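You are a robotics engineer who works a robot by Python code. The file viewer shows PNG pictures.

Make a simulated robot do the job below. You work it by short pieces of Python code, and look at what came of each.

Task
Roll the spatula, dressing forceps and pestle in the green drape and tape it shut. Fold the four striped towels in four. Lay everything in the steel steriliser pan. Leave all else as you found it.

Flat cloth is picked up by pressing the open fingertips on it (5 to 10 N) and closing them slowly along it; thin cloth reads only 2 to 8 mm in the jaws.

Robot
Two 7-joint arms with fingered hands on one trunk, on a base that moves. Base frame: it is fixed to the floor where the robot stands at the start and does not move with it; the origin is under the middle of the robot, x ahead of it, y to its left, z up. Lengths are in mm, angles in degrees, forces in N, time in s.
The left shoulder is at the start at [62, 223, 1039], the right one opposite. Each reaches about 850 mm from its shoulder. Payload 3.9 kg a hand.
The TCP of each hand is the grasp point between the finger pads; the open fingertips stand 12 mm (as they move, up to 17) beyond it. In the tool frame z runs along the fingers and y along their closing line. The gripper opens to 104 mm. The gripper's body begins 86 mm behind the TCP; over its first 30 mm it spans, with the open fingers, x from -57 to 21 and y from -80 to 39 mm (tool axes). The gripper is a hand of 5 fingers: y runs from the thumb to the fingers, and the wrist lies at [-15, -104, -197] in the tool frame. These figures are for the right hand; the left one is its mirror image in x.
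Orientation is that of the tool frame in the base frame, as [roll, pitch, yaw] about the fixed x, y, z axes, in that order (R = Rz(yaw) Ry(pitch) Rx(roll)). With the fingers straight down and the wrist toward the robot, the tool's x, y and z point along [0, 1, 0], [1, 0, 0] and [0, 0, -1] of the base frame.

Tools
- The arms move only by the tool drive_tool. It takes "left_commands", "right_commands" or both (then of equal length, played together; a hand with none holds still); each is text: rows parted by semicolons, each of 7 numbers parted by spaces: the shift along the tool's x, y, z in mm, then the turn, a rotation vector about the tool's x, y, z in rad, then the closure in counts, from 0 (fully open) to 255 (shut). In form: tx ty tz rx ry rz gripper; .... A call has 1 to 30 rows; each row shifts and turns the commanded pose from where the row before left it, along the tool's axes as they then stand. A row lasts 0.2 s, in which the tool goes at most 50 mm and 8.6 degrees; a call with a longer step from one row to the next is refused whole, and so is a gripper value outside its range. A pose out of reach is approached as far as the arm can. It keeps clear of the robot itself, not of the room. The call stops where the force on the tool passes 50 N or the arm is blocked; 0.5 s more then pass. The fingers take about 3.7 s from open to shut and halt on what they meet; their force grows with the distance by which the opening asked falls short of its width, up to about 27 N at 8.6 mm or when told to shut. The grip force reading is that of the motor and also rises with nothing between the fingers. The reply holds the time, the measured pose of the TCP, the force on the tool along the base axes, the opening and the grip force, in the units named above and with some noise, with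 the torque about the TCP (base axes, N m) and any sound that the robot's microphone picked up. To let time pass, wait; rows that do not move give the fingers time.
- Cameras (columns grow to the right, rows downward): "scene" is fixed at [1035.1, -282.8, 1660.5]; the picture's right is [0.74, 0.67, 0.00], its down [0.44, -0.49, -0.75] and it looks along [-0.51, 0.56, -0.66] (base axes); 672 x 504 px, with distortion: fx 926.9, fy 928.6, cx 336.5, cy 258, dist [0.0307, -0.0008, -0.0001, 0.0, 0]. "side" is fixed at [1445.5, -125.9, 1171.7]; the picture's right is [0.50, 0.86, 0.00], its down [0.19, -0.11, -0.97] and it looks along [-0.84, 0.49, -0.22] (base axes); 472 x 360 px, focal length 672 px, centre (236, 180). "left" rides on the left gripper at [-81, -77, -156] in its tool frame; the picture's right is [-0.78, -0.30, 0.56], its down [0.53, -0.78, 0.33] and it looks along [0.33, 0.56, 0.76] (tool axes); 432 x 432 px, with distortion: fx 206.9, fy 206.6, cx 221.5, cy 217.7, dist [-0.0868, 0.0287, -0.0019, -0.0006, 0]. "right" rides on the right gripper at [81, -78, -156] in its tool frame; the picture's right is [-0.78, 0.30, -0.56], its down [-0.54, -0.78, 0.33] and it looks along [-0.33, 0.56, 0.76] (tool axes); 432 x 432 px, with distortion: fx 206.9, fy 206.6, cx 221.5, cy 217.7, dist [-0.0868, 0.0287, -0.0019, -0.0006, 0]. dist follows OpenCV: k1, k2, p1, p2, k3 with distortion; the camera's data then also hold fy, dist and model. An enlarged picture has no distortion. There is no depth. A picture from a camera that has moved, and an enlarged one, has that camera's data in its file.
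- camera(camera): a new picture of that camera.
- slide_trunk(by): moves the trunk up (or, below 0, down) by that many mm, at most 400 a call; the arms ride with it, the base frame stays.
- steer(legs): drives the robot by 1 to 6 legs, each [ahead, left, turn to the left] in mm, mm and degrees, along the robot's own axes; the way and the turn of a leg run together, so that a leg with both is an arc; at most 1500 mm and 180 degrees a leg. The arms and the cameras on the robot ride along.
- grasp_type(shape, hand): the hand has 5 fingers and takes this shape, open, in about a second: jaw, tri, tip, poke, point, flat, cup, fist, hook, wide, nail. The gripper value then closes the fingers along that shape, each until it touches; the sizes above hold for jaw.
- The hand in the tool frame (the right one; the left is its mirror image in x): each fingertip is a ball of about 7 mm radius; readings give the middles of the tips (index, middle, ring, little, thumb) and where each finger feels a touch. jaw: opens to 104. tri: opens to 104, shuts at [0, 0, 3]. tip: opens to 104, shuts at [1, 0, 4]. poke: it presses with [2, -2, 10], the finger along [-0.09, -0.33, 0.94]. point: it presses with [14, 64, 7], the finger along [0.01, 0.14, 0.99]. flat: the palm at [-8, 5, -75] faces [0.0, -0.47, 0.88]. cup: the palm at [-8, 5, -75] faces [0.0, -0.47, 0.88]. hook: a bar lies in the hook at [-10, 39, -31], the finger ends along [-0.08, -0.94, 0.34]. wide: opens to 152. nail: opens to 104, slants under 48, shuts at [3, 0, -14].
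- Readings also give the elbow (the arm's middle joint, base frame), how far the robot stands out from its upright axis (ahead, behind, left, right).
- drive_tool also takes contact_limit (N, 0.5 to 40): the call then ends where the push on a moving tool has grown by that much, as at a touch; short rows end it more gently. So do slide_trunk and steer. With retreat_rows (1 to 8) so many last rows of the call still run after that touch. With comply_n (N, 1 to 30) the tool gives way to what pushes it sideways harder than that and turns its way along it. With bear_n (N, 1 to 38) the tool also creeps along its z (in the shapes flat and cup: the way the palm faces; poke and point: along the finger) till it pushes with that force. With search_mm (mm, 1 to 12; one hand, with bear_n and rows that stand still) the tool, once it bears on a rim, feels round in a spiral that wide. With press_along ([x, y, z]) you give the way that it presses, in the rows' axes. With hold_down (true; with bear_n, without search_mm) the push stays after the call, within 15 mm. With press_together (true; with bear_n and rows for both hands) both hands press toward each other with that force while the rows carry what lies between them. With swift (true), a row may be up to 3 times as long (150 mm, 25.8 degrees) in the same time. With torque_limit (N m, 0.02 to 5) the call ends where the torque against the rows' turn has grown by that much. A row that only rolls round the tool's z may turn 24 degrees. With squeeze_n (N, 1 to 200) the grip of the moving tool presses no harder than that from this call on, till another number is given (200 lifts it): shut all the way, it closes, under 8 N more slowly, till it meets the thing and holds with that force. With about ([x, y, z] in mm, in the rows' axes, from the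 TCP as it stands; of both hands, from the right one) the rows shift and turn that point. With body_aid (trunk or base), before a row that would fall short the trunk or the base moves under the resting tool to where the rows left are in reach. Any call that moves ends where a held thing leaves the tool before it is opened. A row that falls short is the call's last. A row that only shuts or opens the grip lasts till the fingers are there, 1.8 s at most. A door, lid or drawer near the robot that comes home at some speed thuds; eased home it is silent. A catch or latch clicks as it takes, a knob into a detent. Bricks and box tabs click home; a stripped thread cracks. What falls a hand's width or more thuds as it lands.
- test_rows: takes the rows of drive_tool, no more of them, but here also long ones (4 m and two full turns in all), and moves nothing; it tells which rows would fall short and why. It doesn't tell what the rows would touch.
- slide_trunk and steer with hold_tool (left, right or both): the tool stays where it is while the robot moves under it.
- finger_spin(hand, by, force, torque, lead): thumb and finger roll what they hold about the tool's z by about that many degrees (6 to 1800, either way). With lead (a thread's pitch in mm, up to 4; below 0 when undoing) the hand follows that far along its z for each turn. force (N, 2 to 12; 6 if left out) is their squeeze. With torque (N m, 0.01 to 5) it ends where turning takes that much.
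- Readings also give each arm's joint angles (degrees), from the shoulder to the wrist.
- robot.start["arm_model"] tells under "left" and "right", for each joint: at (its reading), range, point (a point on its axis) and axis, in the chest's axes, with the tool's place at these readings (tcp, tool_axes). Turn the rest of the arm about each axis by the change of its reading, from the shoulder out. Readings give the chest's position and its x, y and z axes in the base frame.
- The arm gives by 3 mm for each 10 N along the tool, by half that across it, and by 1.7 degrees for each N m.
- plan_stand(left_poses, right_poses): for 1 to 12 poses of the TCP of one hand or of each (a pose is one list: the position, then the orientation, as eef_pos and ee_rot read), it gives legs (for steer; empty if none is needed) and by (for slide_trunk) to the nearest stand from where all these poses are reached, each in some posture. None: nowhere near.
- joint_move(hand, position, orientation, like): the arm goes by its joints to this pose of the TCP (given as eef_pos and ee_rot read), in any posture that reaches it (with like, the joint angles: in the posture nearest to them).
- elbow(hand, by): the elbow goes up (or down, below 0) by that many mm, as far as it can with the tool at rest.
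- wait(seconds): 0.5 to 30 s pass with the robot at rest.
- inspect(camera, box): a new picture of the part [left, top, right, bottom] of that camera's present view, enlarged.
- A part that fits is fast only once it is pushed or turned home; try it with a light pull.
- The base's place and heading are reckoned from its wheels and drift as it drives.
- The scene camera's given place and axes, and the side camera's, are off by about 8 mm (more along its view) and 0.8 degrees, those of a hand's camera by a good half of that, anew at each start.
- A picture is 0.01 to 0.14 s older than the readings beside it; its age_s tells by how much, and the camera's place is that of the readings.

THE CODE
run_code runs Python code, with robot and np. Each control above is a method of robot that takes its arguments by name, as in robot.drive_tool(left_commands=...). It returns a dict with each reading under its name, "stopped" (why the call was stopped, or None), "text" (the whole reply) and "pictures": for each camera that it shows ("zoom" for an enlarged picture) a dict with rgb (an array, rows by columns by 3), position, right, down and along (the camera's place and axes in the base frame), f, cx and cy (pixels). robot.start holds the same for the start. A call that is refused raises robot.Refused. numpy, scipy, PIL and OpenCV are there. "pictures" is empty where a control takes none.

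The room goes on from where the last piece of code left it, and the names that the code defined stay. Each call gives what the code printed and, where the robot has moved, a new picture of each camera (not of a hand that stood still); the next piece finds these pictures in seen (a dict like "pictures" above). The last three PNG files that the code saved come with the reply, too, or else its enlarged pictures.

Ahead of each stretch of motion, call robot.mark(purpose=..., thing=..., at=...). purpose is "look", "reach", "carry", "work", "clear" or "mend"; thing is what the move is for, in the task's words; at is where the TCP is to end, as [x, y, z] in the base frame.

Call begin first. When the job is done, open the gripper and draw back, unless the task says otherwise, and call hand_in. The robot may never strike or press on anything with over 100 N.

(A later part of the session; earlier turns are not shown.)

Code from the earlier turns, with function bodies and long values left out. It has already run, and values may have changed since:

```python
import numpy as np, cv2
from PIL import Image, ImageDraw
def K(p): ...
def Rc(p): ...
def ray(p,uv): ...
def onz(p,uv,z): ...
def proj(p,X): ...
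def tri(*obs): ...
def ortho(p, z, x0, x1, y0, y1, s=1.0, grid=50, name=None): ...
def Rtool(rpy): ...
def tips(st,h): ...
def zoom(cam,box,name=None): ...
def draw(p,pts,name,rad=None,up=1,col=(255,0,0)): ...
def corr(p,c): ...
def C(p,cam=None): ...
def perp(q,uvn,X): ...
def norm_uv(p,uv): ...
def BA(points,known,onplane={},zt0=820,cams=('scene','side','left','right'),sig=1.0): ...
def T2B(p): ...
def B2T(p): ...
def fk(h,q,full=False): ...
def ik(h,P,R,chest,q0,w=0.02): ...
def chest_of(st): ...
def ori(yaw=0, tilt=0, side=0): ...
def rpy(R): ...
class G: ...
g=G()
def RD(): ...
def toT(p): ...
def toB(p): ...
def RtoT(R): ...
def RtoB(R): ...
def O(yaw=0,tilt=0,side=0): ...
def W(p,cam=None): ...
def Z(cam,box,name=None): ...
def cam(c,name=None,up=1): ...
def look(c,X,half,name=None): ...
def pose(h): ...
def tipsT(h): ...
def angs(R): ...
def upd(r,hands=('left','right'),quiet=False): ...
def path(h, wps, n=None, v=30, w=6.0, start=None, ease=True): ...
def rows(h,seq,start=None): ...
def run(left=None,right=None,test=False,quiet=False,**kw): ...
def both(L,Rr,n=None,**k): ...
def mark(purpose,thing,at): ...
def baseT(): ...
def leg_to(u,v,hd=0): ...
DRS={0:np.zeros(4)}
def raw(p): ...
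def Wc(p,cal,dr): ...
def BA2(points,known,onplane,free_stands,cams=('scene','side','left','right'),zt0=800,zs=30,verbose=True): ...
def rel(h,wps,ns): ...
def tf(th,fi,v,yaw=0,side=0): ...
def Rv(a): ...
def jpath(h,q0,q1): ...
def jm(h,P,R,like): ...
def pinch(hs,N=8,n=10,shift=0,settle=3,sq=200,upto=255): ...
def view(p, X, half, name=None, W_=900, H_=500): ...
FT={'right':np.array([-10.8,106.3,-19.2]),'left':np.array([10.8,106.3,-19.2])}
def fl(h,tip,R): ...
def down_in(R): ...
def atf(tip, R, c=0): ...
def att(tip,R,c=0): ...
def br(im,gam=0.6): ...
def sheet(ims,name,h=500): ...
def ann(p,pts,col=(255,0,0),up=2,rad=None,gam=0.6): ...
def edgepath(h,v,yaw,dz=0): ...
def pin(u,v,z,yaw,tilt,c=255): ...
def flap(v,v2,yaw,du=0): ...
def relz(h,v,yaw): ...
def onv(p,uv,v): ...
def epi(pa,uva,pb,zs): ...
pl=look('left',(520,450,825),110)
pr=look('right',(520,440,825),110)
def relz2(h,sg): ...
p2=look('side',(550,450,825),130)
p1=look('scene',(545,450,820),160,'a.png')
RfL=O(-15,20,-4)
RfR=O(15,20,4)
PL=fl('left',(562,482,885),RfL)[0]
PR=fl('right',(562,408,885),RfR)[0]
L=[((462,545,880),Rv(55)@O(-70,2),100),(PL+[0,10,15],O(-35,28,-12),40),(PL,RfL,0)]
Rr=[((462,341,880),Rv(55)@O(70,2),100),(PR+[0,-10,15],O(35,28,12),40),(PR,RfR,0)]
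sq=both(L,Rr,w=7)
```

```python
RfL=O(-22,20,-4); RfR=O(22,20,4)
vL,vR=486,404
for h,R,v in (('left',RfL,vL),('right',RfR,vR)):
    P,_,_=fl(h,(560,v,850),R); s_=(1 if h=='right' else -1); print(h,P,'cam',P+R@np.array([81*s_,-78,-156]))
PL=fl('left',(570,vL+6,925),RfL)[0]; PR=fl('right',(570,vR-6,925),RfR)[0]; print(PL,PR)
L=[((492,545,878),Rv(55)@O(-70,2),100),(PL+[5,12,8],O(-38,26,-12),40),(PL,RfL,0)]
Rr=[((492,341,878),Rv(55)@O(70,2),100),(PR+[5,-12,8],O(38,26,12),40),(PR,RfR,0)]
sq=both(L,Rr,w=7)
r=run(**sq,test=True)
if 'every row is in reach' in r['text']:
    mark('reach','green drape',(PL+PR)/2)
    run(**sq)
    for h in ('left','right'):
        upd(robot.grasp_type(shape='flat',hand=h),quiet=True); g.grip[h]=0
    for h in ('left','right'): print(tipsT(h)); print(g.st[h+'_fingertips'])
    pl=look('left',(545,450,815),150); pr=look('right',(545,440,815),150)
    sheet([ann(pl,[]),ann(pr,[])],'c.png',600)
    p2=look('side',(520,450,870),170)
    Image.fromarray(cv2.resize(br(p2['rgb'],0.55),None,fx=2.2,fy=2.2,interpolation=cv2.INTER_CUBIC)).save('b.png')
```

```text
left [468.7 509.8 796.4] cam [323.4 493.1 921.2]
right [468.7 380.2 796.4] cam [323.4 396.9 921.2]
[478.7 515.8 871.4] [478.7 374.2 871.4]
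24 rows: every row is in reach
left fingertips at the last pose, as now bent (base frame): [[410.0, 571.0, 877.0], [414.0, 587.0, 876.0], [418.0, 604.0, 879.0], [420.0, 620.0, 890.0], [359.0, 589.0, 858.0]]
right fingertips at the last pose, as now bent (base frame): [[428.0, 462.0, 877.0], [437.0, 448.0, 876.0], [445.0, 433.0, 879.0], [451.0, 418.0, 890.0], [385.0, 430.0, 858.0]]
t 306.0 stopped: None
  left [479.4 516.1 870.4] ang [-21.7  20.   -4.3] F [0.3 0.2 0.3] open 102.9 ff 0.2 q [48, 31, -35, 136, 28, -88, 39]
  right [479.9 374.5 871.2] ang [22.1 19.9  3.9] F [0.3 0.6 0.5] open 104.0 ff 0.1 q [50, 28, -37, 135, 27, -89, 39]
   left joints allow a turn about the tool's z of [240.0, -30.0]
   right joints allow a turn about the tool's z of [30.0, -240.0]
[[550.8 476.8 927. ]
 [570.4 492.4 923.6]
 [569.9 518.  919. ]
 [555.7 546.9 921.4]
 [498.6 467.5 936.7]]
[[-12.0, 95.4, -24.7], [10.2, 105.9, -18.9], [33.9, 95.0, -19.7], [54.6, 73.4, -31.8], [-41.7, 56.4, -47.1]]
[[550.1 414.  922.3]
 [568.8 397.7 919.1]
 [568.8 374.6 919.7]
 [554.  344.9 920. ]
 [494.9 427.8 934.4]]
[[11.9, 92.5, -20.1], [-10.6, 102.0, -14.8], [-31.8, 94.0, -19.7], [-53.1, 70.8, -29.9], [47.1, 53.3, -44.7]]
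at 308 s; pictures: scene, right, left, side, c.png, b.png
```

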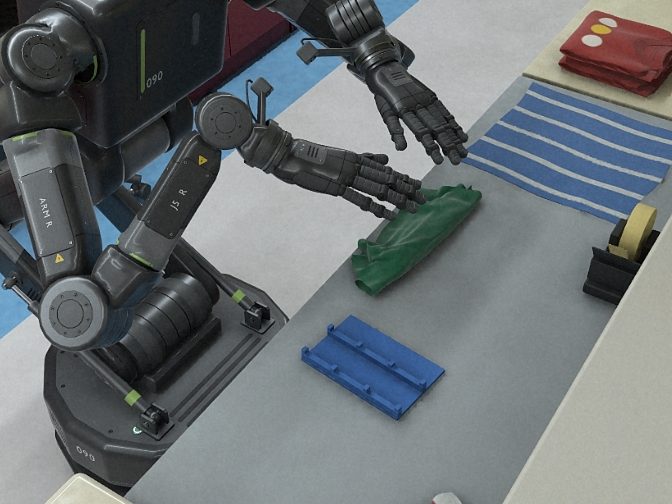

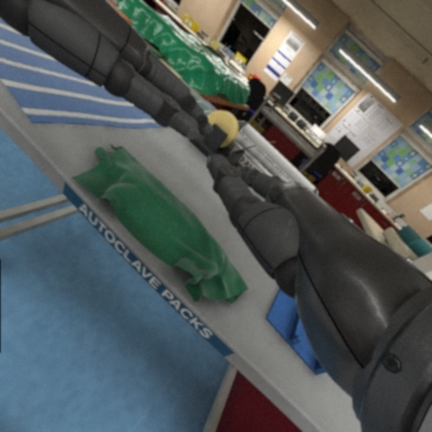

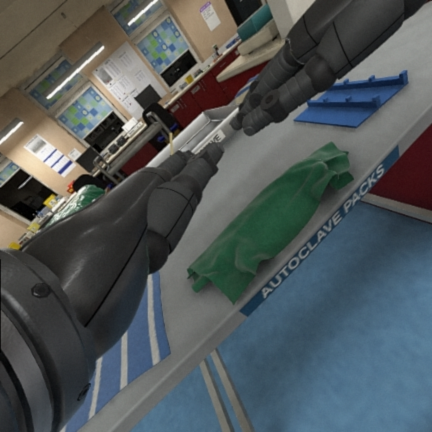

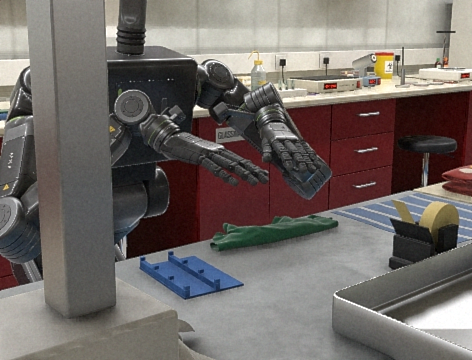

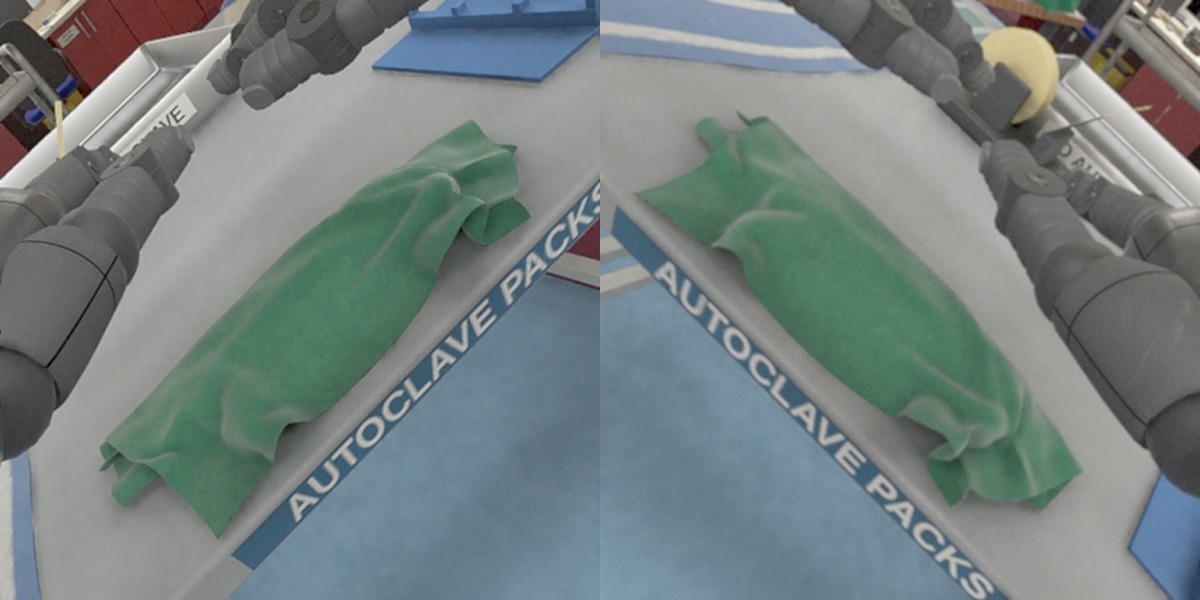

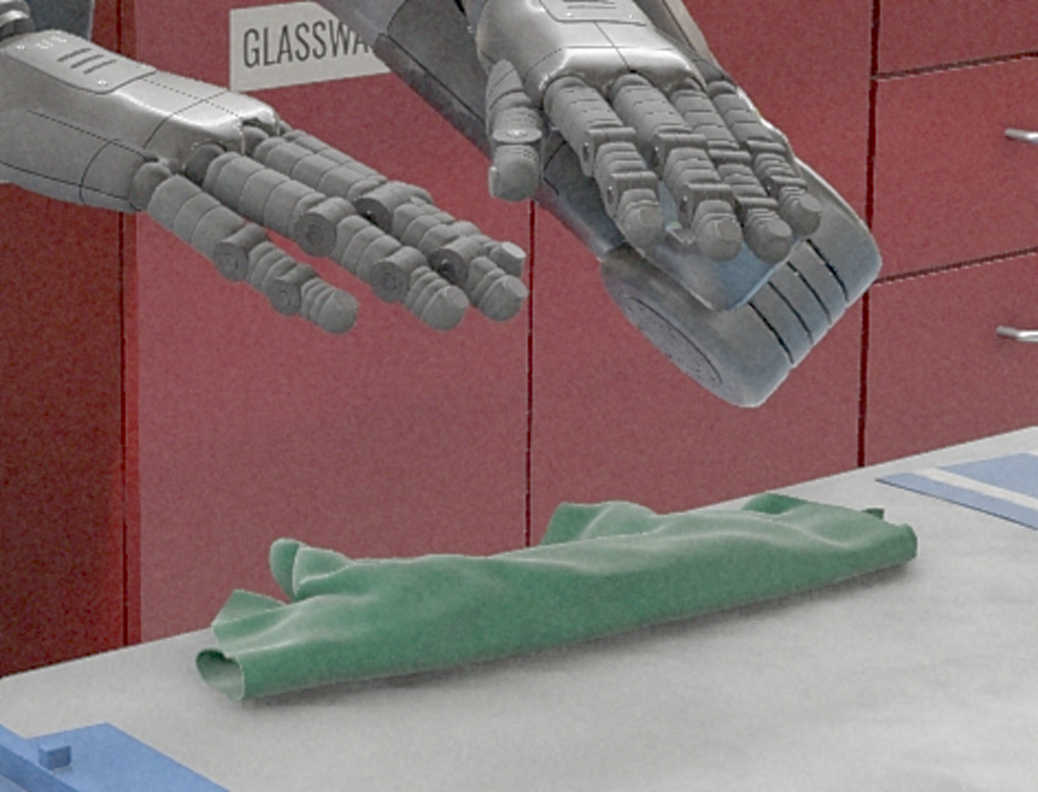

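```python
RfL=O(-22,25,-4); RfR=O(22,25,4)
L=[fl('left',(568,486,880),RfL),fl('left',(568,484,840),RfL)]; Rr=[fl('right',(566,404,882),RfR),fl('right',(566,406,843),RfR)]
mark('reach','green drape',L[-1][0])
run(**both(L,Rr,v=20),quiet=True)
mark('work','green drape',L[-1][0]+[60,0,0])
sq={}
for h in ('left','right'):
    P,R=pose(h); sq[h]=[(P,R,0)]*6+path(h,[(P+[60,0,0],R,0)],n=13)
run(**sq,bear_n=4)
for h in ('left','right'): print(tipsT(h))
pl=look('left',(570,450,815),130); pr=look('right',(570,440,815),130)
sheet([ann(pl,[]),ann(pr,[])],'c.png',600)
p2=look('side',(575,450,825),140)
Image.fromarray(cv2.resize(br(p2['rgb'],0.55),None,fx=2.2,fy=2.2,interpolation=cv2.INTER_CUBIC)).save('b.png')
p1=look('scene',(570,450,820),160,'a.png')
```

```text
t 313.8 stopped: None
  left [538.  505.3 753. ] ang [-22.   24.8  -4.2] F [-0.7  0.3  3.2] open 96.0 ff 0.1 q [35, 31, -40, 119, 14, -58, 35]
  right [537.3 384.6 761.3] ang [22.  24.8  4.2] F [0.  0.7 0.7] open 0.0 ff 0.0 q [38, 29, -42, 119, 13, -59, 36]
   left joints allow a turn about the tool's z of [240.0, -80.0]
   right joints allow a turn about the tool's z of [90.0, -240.0]
[[604.5 467.4 816.2]
 [624.3 482.8 813.9]
 [623.2 507.4 808.3]
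 [608.8 537.3 810. ]
 [552.6 459.4 823.2]]
[[603.7 421.3 819.8]
 [622.8 406.8 823.6]
 [623.3 381.5 820.9]
 [607.8 352.4 816.9]
 [550.1 431.4 830.4]]
at 314 s; pictures: scene, right, left, side, c.png, b.png, a.png
```

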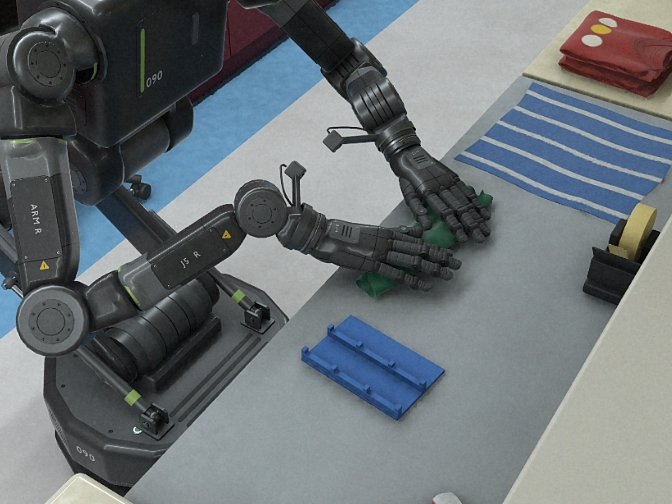

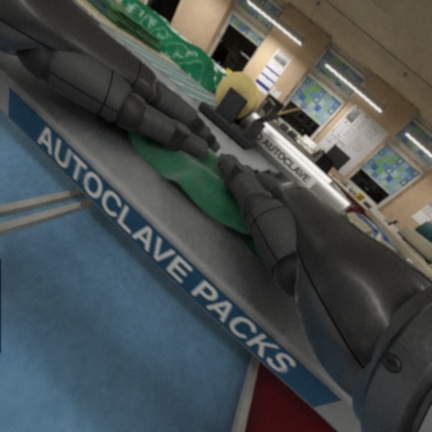

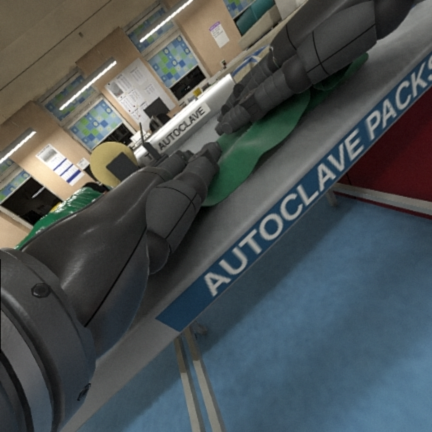

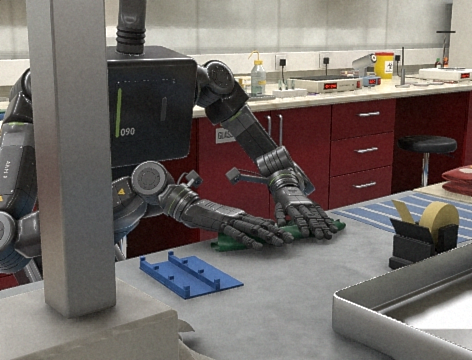

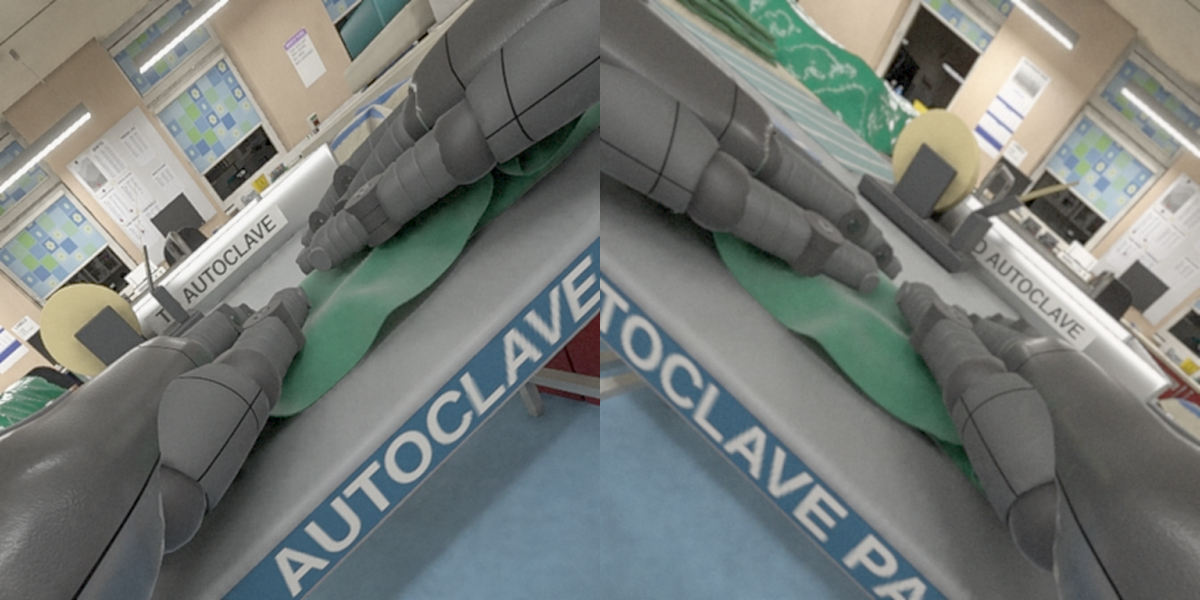

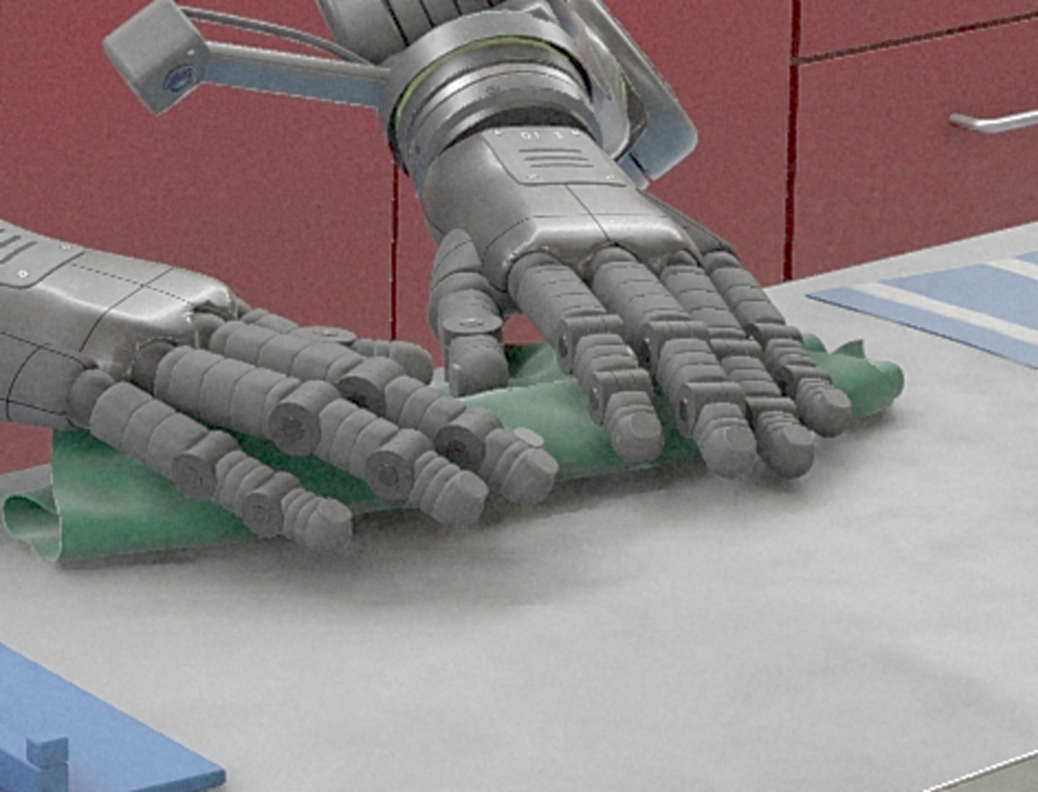

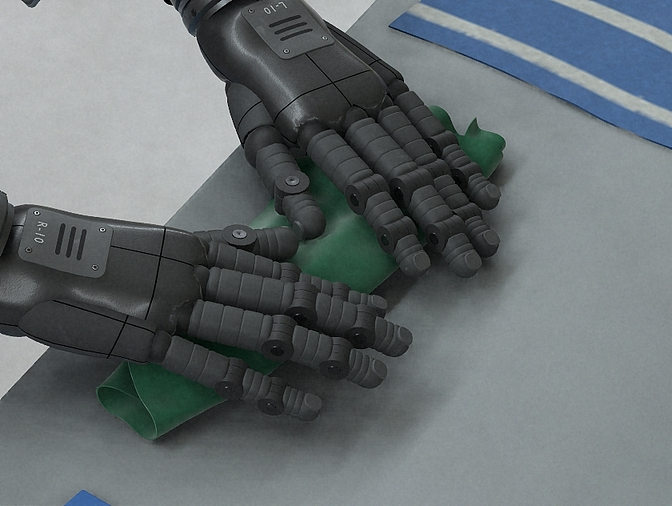

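```python
ortho(p1,815,450,660,290,620,3,25,'a.png')
o1=ortho(pl,803,470,640,330,560,2.5,25); o2=ortho(pr,803,470,640,330,560,2.5,25)
Image.fromarray(br(np.hstack([o1,o2]))).save('c.png')
pl=look('left',(530,445,812),60); pr=look('right',(530,445,812),60)
sheet([ann(pl,[]),ann(pr,[])],'b.png',600)
print(pl['position'],pr['position'])
print(g.last['text'])
```

```text
[384.2 497.8 863.5] [389.3 396.8 873.6]
t: 313.8
left_eef_pos: [444.9, 581.7, 753.0]
left_ee_rot: [155.1, 3.8, 75.3]
left_wrist_force: [-0.7, 0.2, 3.2]
left_moment: [-0.11, -0.07, -0.08]
left_opening: 96.0
left_finger_force: 0.1
left_shape: flat
left_fingertips: [[-12.0, 95.4, -24.7], [10.2, 105.9, -18.9], [32.6, 94.2, -19.8], [54.0, 72.6, -33.2], [-40.6, 57.4, -47.9]]
left_joint angles: [34.9, 30.6, -40.3, 119.2, 13.5, -57.9, 34.6]
left_elbow: [66.0, 838.0, 782.0]
right_eef_pos: [463.3, 462.5, 761.3]
right_ee_rot: [155.1, -3.8, 122.9]
right_wrist_force: [-0.1, 0.7, 0.7]
right_moment: [-0.11, 0.05, -0.08]
right_opening: 0.0
right_finger_force: 0.0
right_shape: flat
right_fingertips: [[10.6, 92.9, -20.7], [-10.1, 105.7, -20.5], [-33.6, 96.3, -23.6], [-54.1, 71.7, -32.1], [42.1, 55.8, -47.4]]
right_joint angles: [37.5, 29.4, -42.5, 119.1, 13.4, -59.4, 35.6]
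right_elbow: [191.0, 98.0, 785.0]
left joints allow a turn about the tool's z of: [240.0, -80.0]
right joints allow a turn about the tool's z of: [90.0, -240.0]
trunk travel left (down, up): [-164.0, 228.0]
robot x, y, heading: [-69.5, 433.6, 8.6]
stands out: [630.0, 430.0, 460.0, 450.0]
chest position: [-46.2, 438.5, 1045.1]
chest axes: [[0.9718, 0.1471, -0.1841], [-0.1497, 0.9887, -0.0001], [0.182, 0.0276, 0.9829]]
at 314 s; pictures: a.png, c.png, b.png
```

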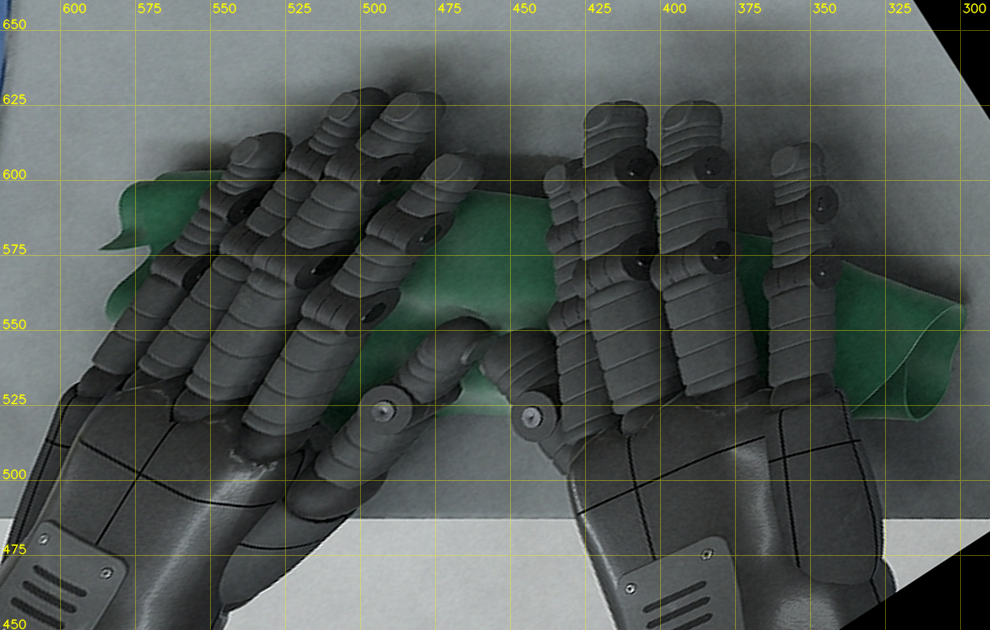

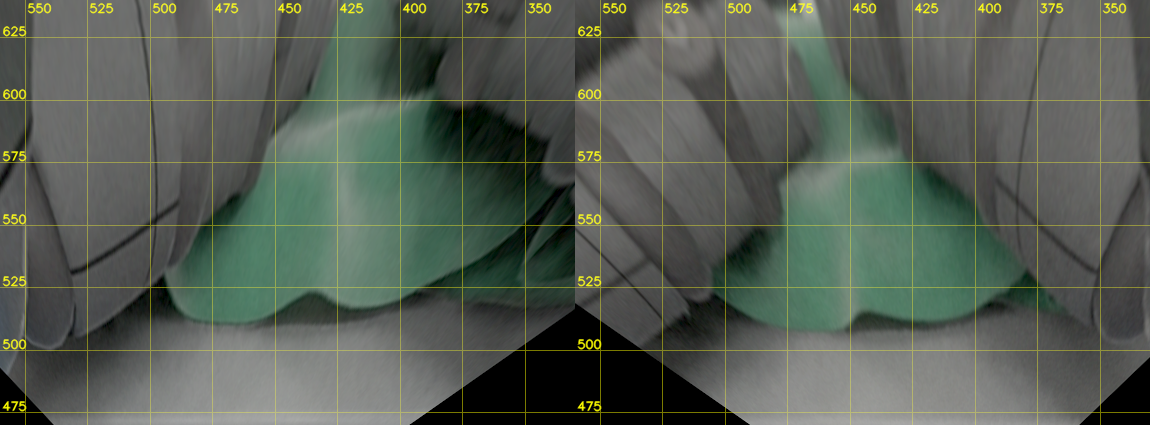

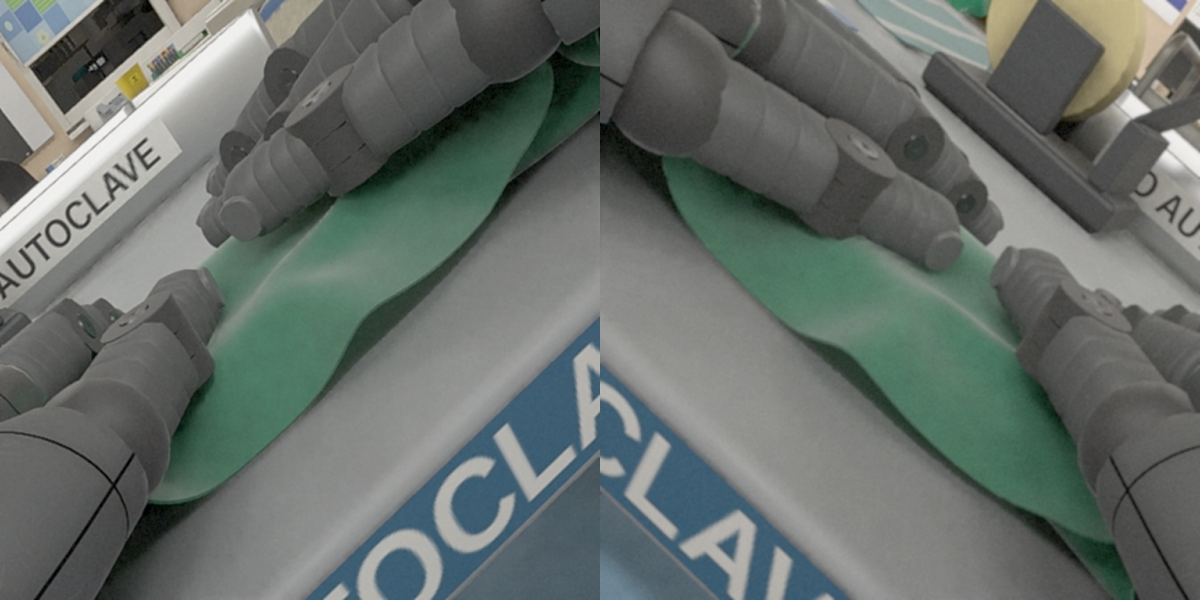

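```python
def rot_about(P,R,C,M): return np.array(C)+M@(P-np.array(C)),M@R
sq={}
mark('work','green drape',pose('left')[0]+[45,0,0])
for h in ('left','right'):
    P,R=pose(h); P1,R1=rot_about(P,R,(562,P[1],822),Rv(5))
    sq[h]=rel(h,[(P1,R1,0),(P1,R1,0),[(P1+[42,0,0],R1,0)]],[3,4,11])
run(**sq,bear_n=5)
for h in ('left','right'): print(tipsT(h))
pl=look('left',(570,445,812),70); pr=look('right',(570,445,812),70)
sheet([ann(pl,[]),ann(pr,[])],'c.png',600)
p2=look('side',(590,450,825),140)
Image.fromarray(cv2.resize(br(p2['rgb'],0.55),None,fx=2.2,fy=2.2,interpolation=cv2.INTER_CUBIC)).save('b.png')
p1=look('scene',(590,450,820),165)
ortho(p1,815,470,690,290,620,3,25,'a.png')
```

```text
t 317.8 stopped: None
  left [585.2 504.8 752. ] ang [-23.3  29.7  -2.1] F [-1.  -0.8  5.2] open 96.0 ff 0.1 q [38, 28, -40, 110, 12, -49, 32]
  right [583.4 384.5 752.6] ang [23.  29.9  2.2] F [-0.6  1.8  4.8] open 96.0 ff 0.1 q [39, 27, -43, 110, 10, -49, 33]
   left joints allow a turn about the tool's z of [230.0, -70.0]
   right joints allow a turn about the tool's z of [70.0, -230.0]
[[645.5 466.8 821.1]
 [665.6 482.  820.5]
 [665.  506.7 814.8]
 [651.3 536.2 816.4]
 [592.7 458.2 823. ]]
[[644.5 421.7 822.4]
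 [662.8 406.4 822.7]
 [663.5 381.1 819.9]
 [649.9 351.3 819.2]
 [591.5 430.5 822.7]]
at 318 s; pictures: scene, right, left, side, c.png, b.png, a.png
```

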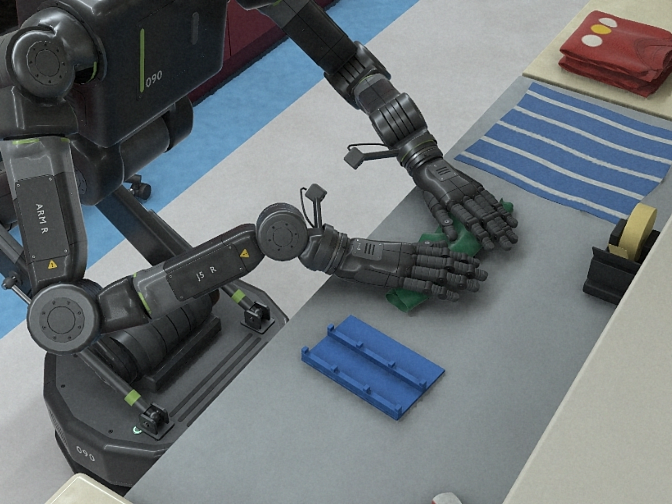

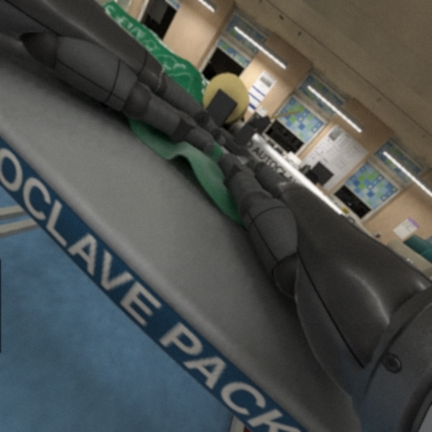

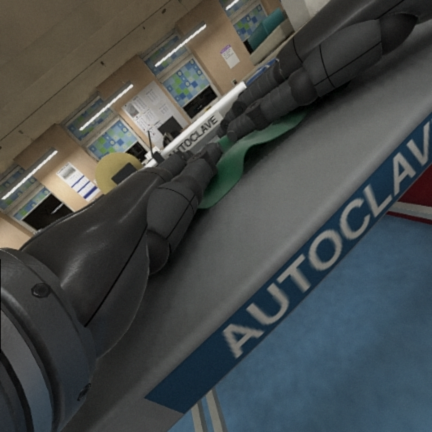

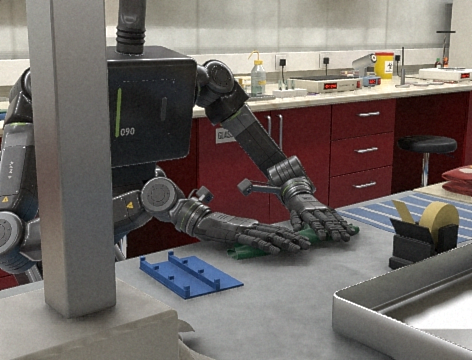

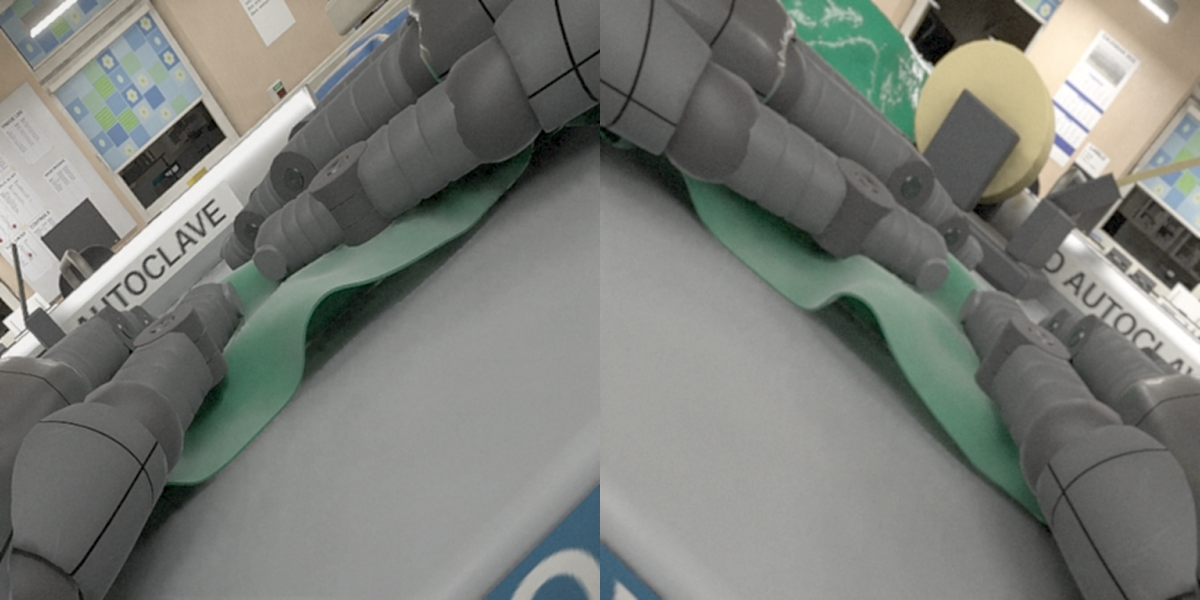

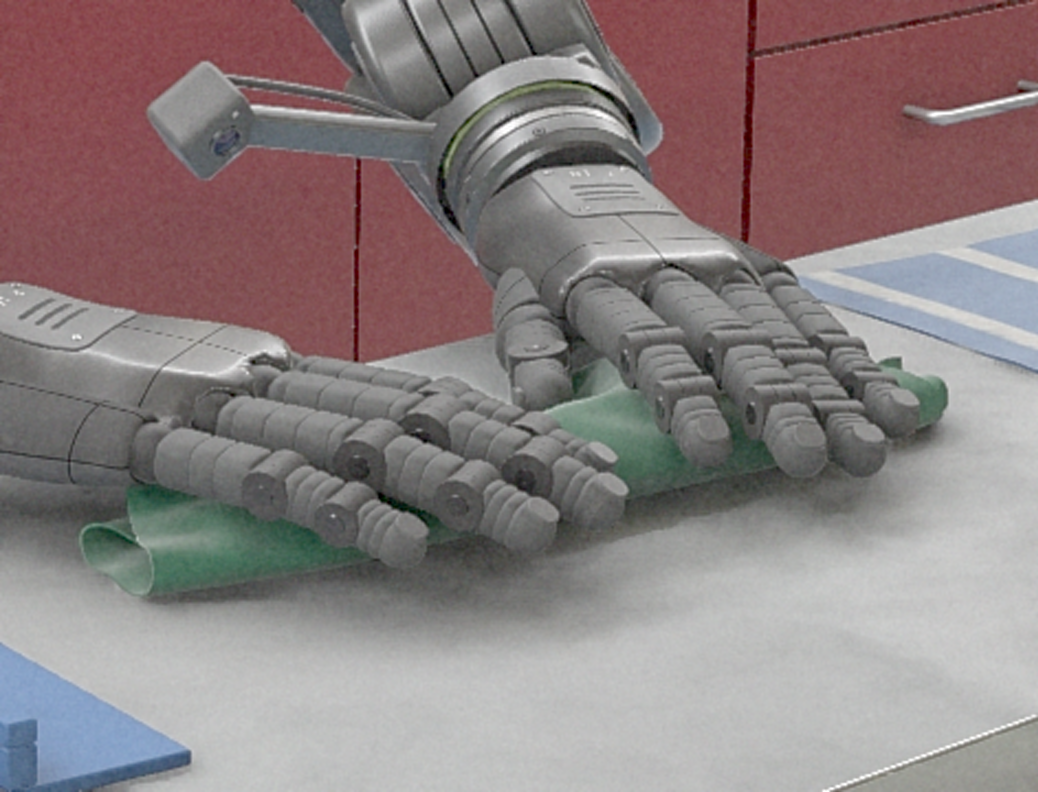

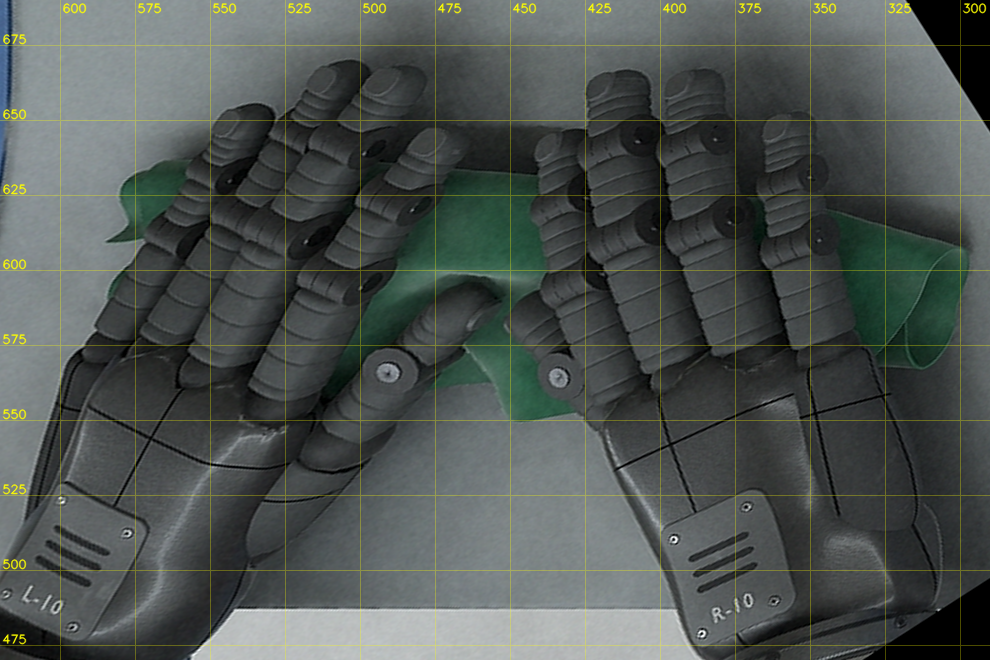

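```python
mark('clear','green drape',(585,445,890))
def up_flat(h,v,sg):
    P,R=pose(h)
    return [(P+[-2,0,25],Rv(-4)@R,0),((585,v-sg*(-10),850),O(sg*10,16),0),((588,v,895),O(sg*5,10),0)]
run(**both(up_flat('left',550,-1),up_flat('right',342,1)),quiet=True)
for h in ('left','right'):
    upd(robot.grasp_type(shape='jaw',hand=h),quiet=True); g.grip[h]=0
upd(g.last)
p1=look('scene',(600,450,815),165,'b.png')
ortho(p1,812,490,690,280,620,3,25,'a.png')
pl=look('left',(595,480,812),130); pr=look('right',(595,410,812),130)
o1=ortho(pl,812,500,690,280,620,1.8,25); o2=ortho(pr,812,500,690,280,620,1.8,25)
Image.fromarray(br(np.hstack([o1,o2]))).save('c.png')
```

```text
t 321.7 stopped: None
  left [588.2 549.3 893. ] ang [-4.6 10.1  0.2] F [ 0.2 -0.2  0.1] open 95.5 ff 0.0 q [64, 20, -35, 111, 23, -102, 38]
  right [589.1 343.2 893.4] ang [ 4.9  9.9 -0.3] F [0.  0.1 0.1] open 98.6 ff 0.1 q [65, 18, -37, 109, 22, -101, 38]
at 323 s; pictures: scene, right, left, side, b.png, a.png, c.png
```

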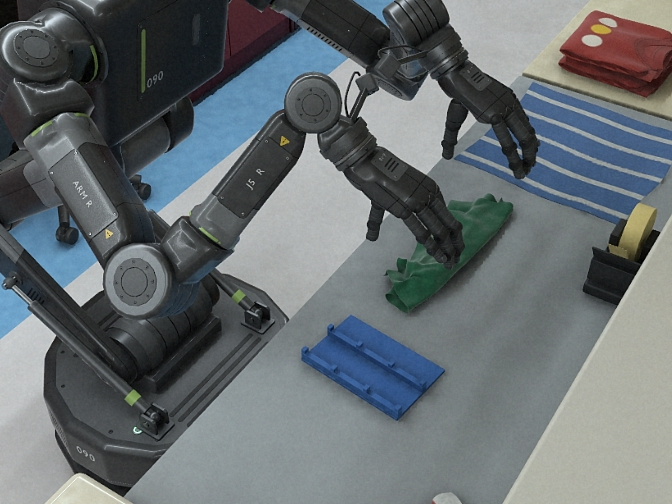

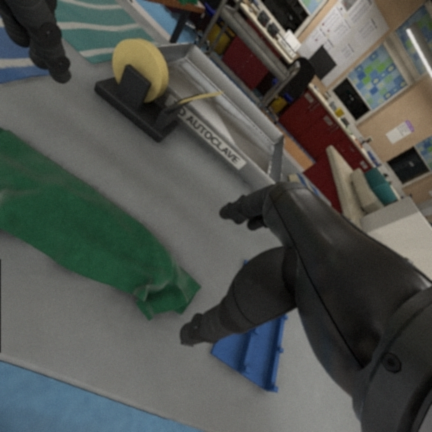

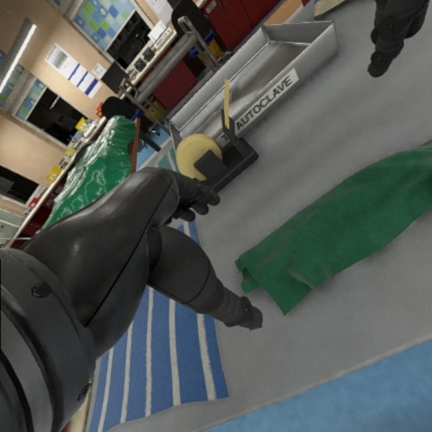

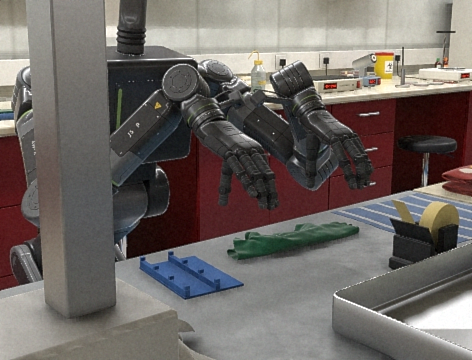

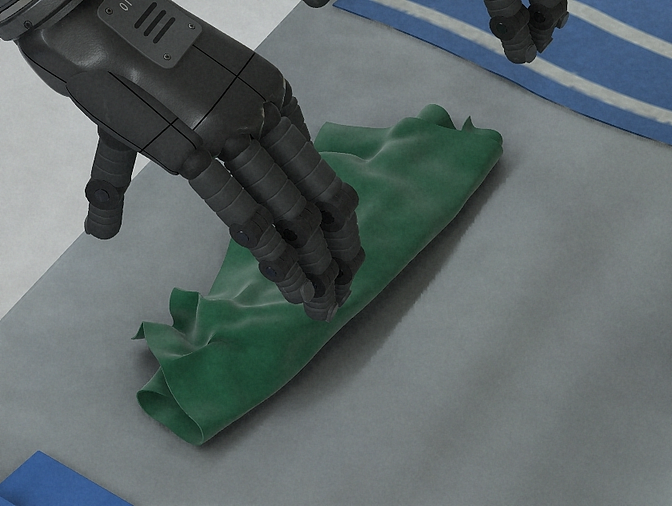

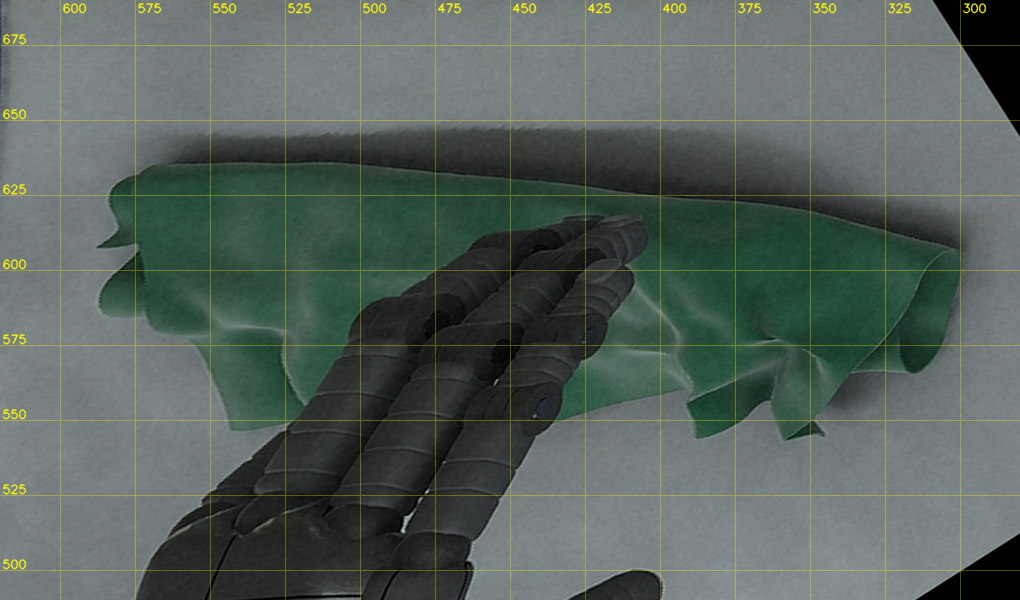

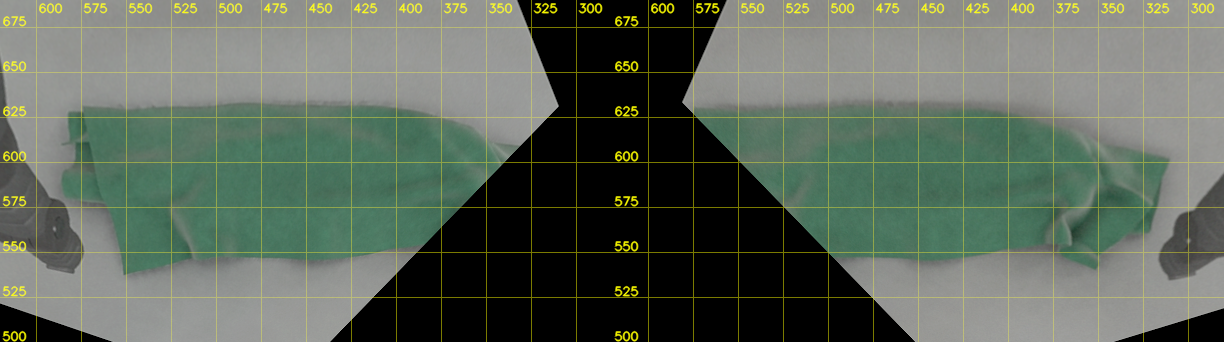

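```python
pa=look('scene',(585,335,812),55); pb=look('side',(585,335,812),55)
sheet([ann(pa,[],gam=0.5),ann(pb,[],gam=0.5)],'a.png',520)
pa=look('scene',(600,560,812),55); pb=look('left',(595,560,812),55)
sheet([ann(pa,[],gam=0.5),ann(pb,[],gam=0.5)],'b.png',520)
pa=look('right',(580,350,812),60); pb=look('side',(600,450,812),150)
sheet([ann(pa,[],gam=0.5),ann(pb,[],gam=0.5)],'c.png',560)
```

```text
at 328 s; pictures: a.png, b.png, c.png
```

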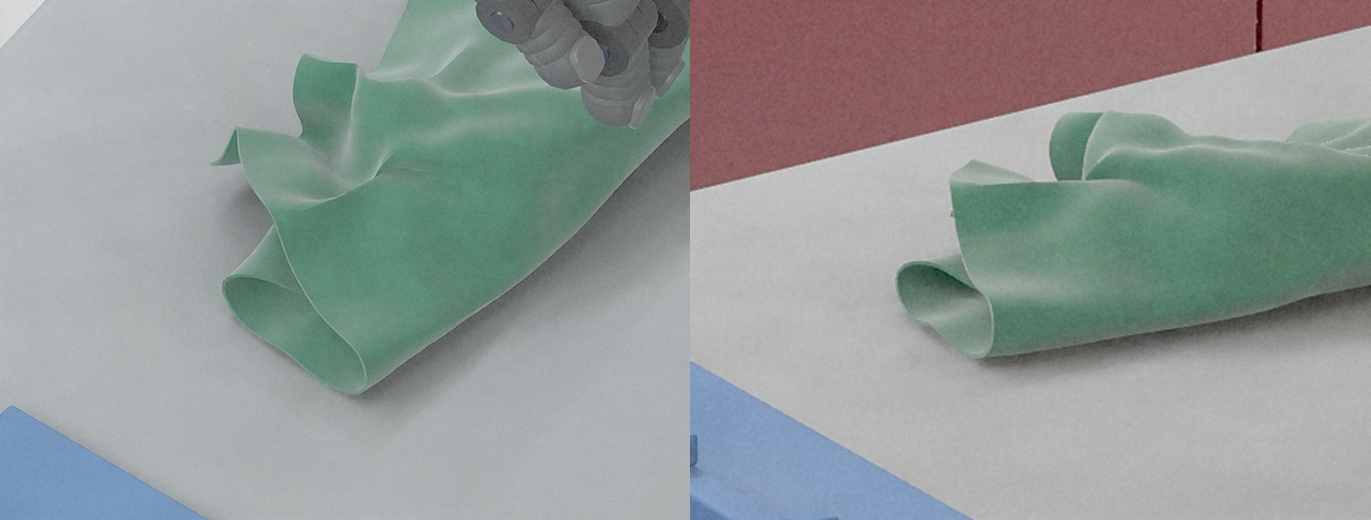

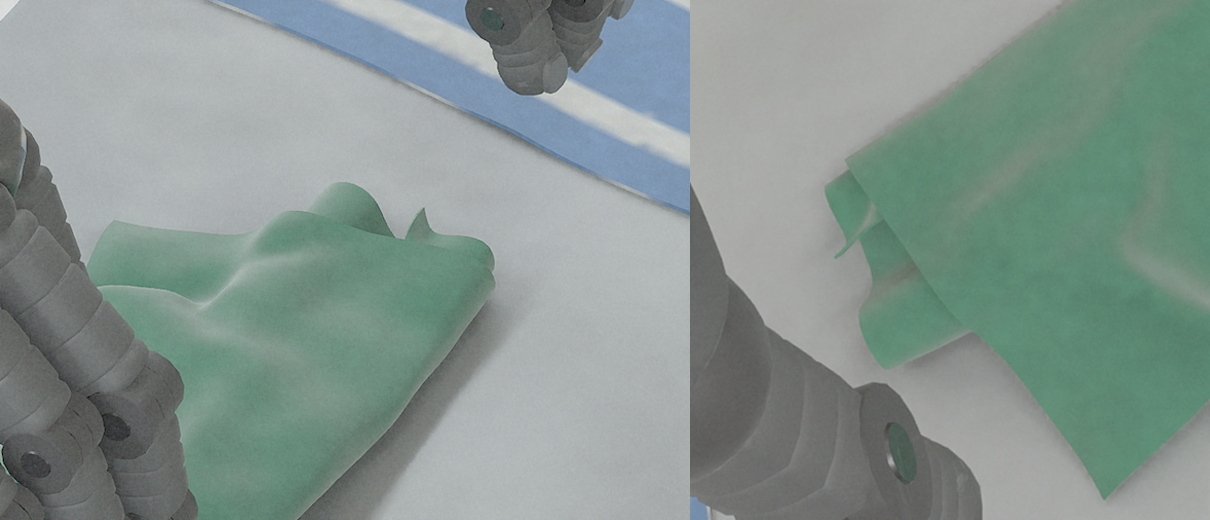

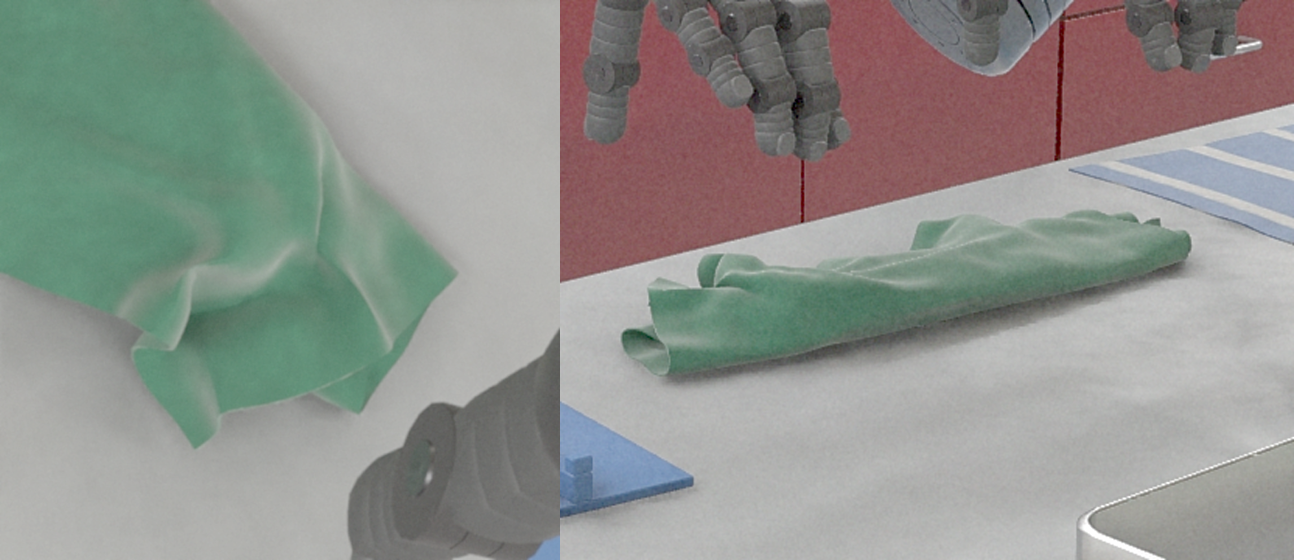

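```python
mark('reach','green drape',(588,446,893))
print(baseT())
r=upd(robot.steer(legs=[leg_to(118,443,0)],hold_tool='both'))
print(baseT())
g.stand=2; DRS[2]=g.DR.copy()
p1=look('scene',(590,400,870),130); p2=look('side',(590,440,880),170)
T=np.vstack([tipsT('left'),tipsT('right')])
sheet([ann(p1,T,rad=7.5),ann(p2,T,rad=7.5)],'a.png',650)
pl=look('left',(595,480,812),130); pr=look('right',(595,410,812),130)
o1=ortho(pl,812,500,690,280,620,1.8,25); o2=ortho(pr,812,500,690,280,620,1.8,25)
Image.fromarray(br(np.hstack([o1,o2]))).save('c.png')
```

```text
(array([  6.6, 440.4]), np.float64(-0.5016955464348554))
t 331.1 stopped: None
  left [587.3 548.9 893.3] ang [-4.6  9.8  0.3] F [0.3 0.1 0. ] open 95.5 ff 0.0 q [62, 24, -40, 133, 27, -116, 51]
  right [588.2 342.3 893.6] ang [ 4.8  9.6 -0.5] F [0.5 0.3 0.2] open 97.4 ff 0.1 q [63, 24, -41, 132, 27, -115, 52]
(array([114.6, 444. ]), np.float64(-0.10169554643485507))
at 333 s; pictures: scene, side, a.png, c.png
```

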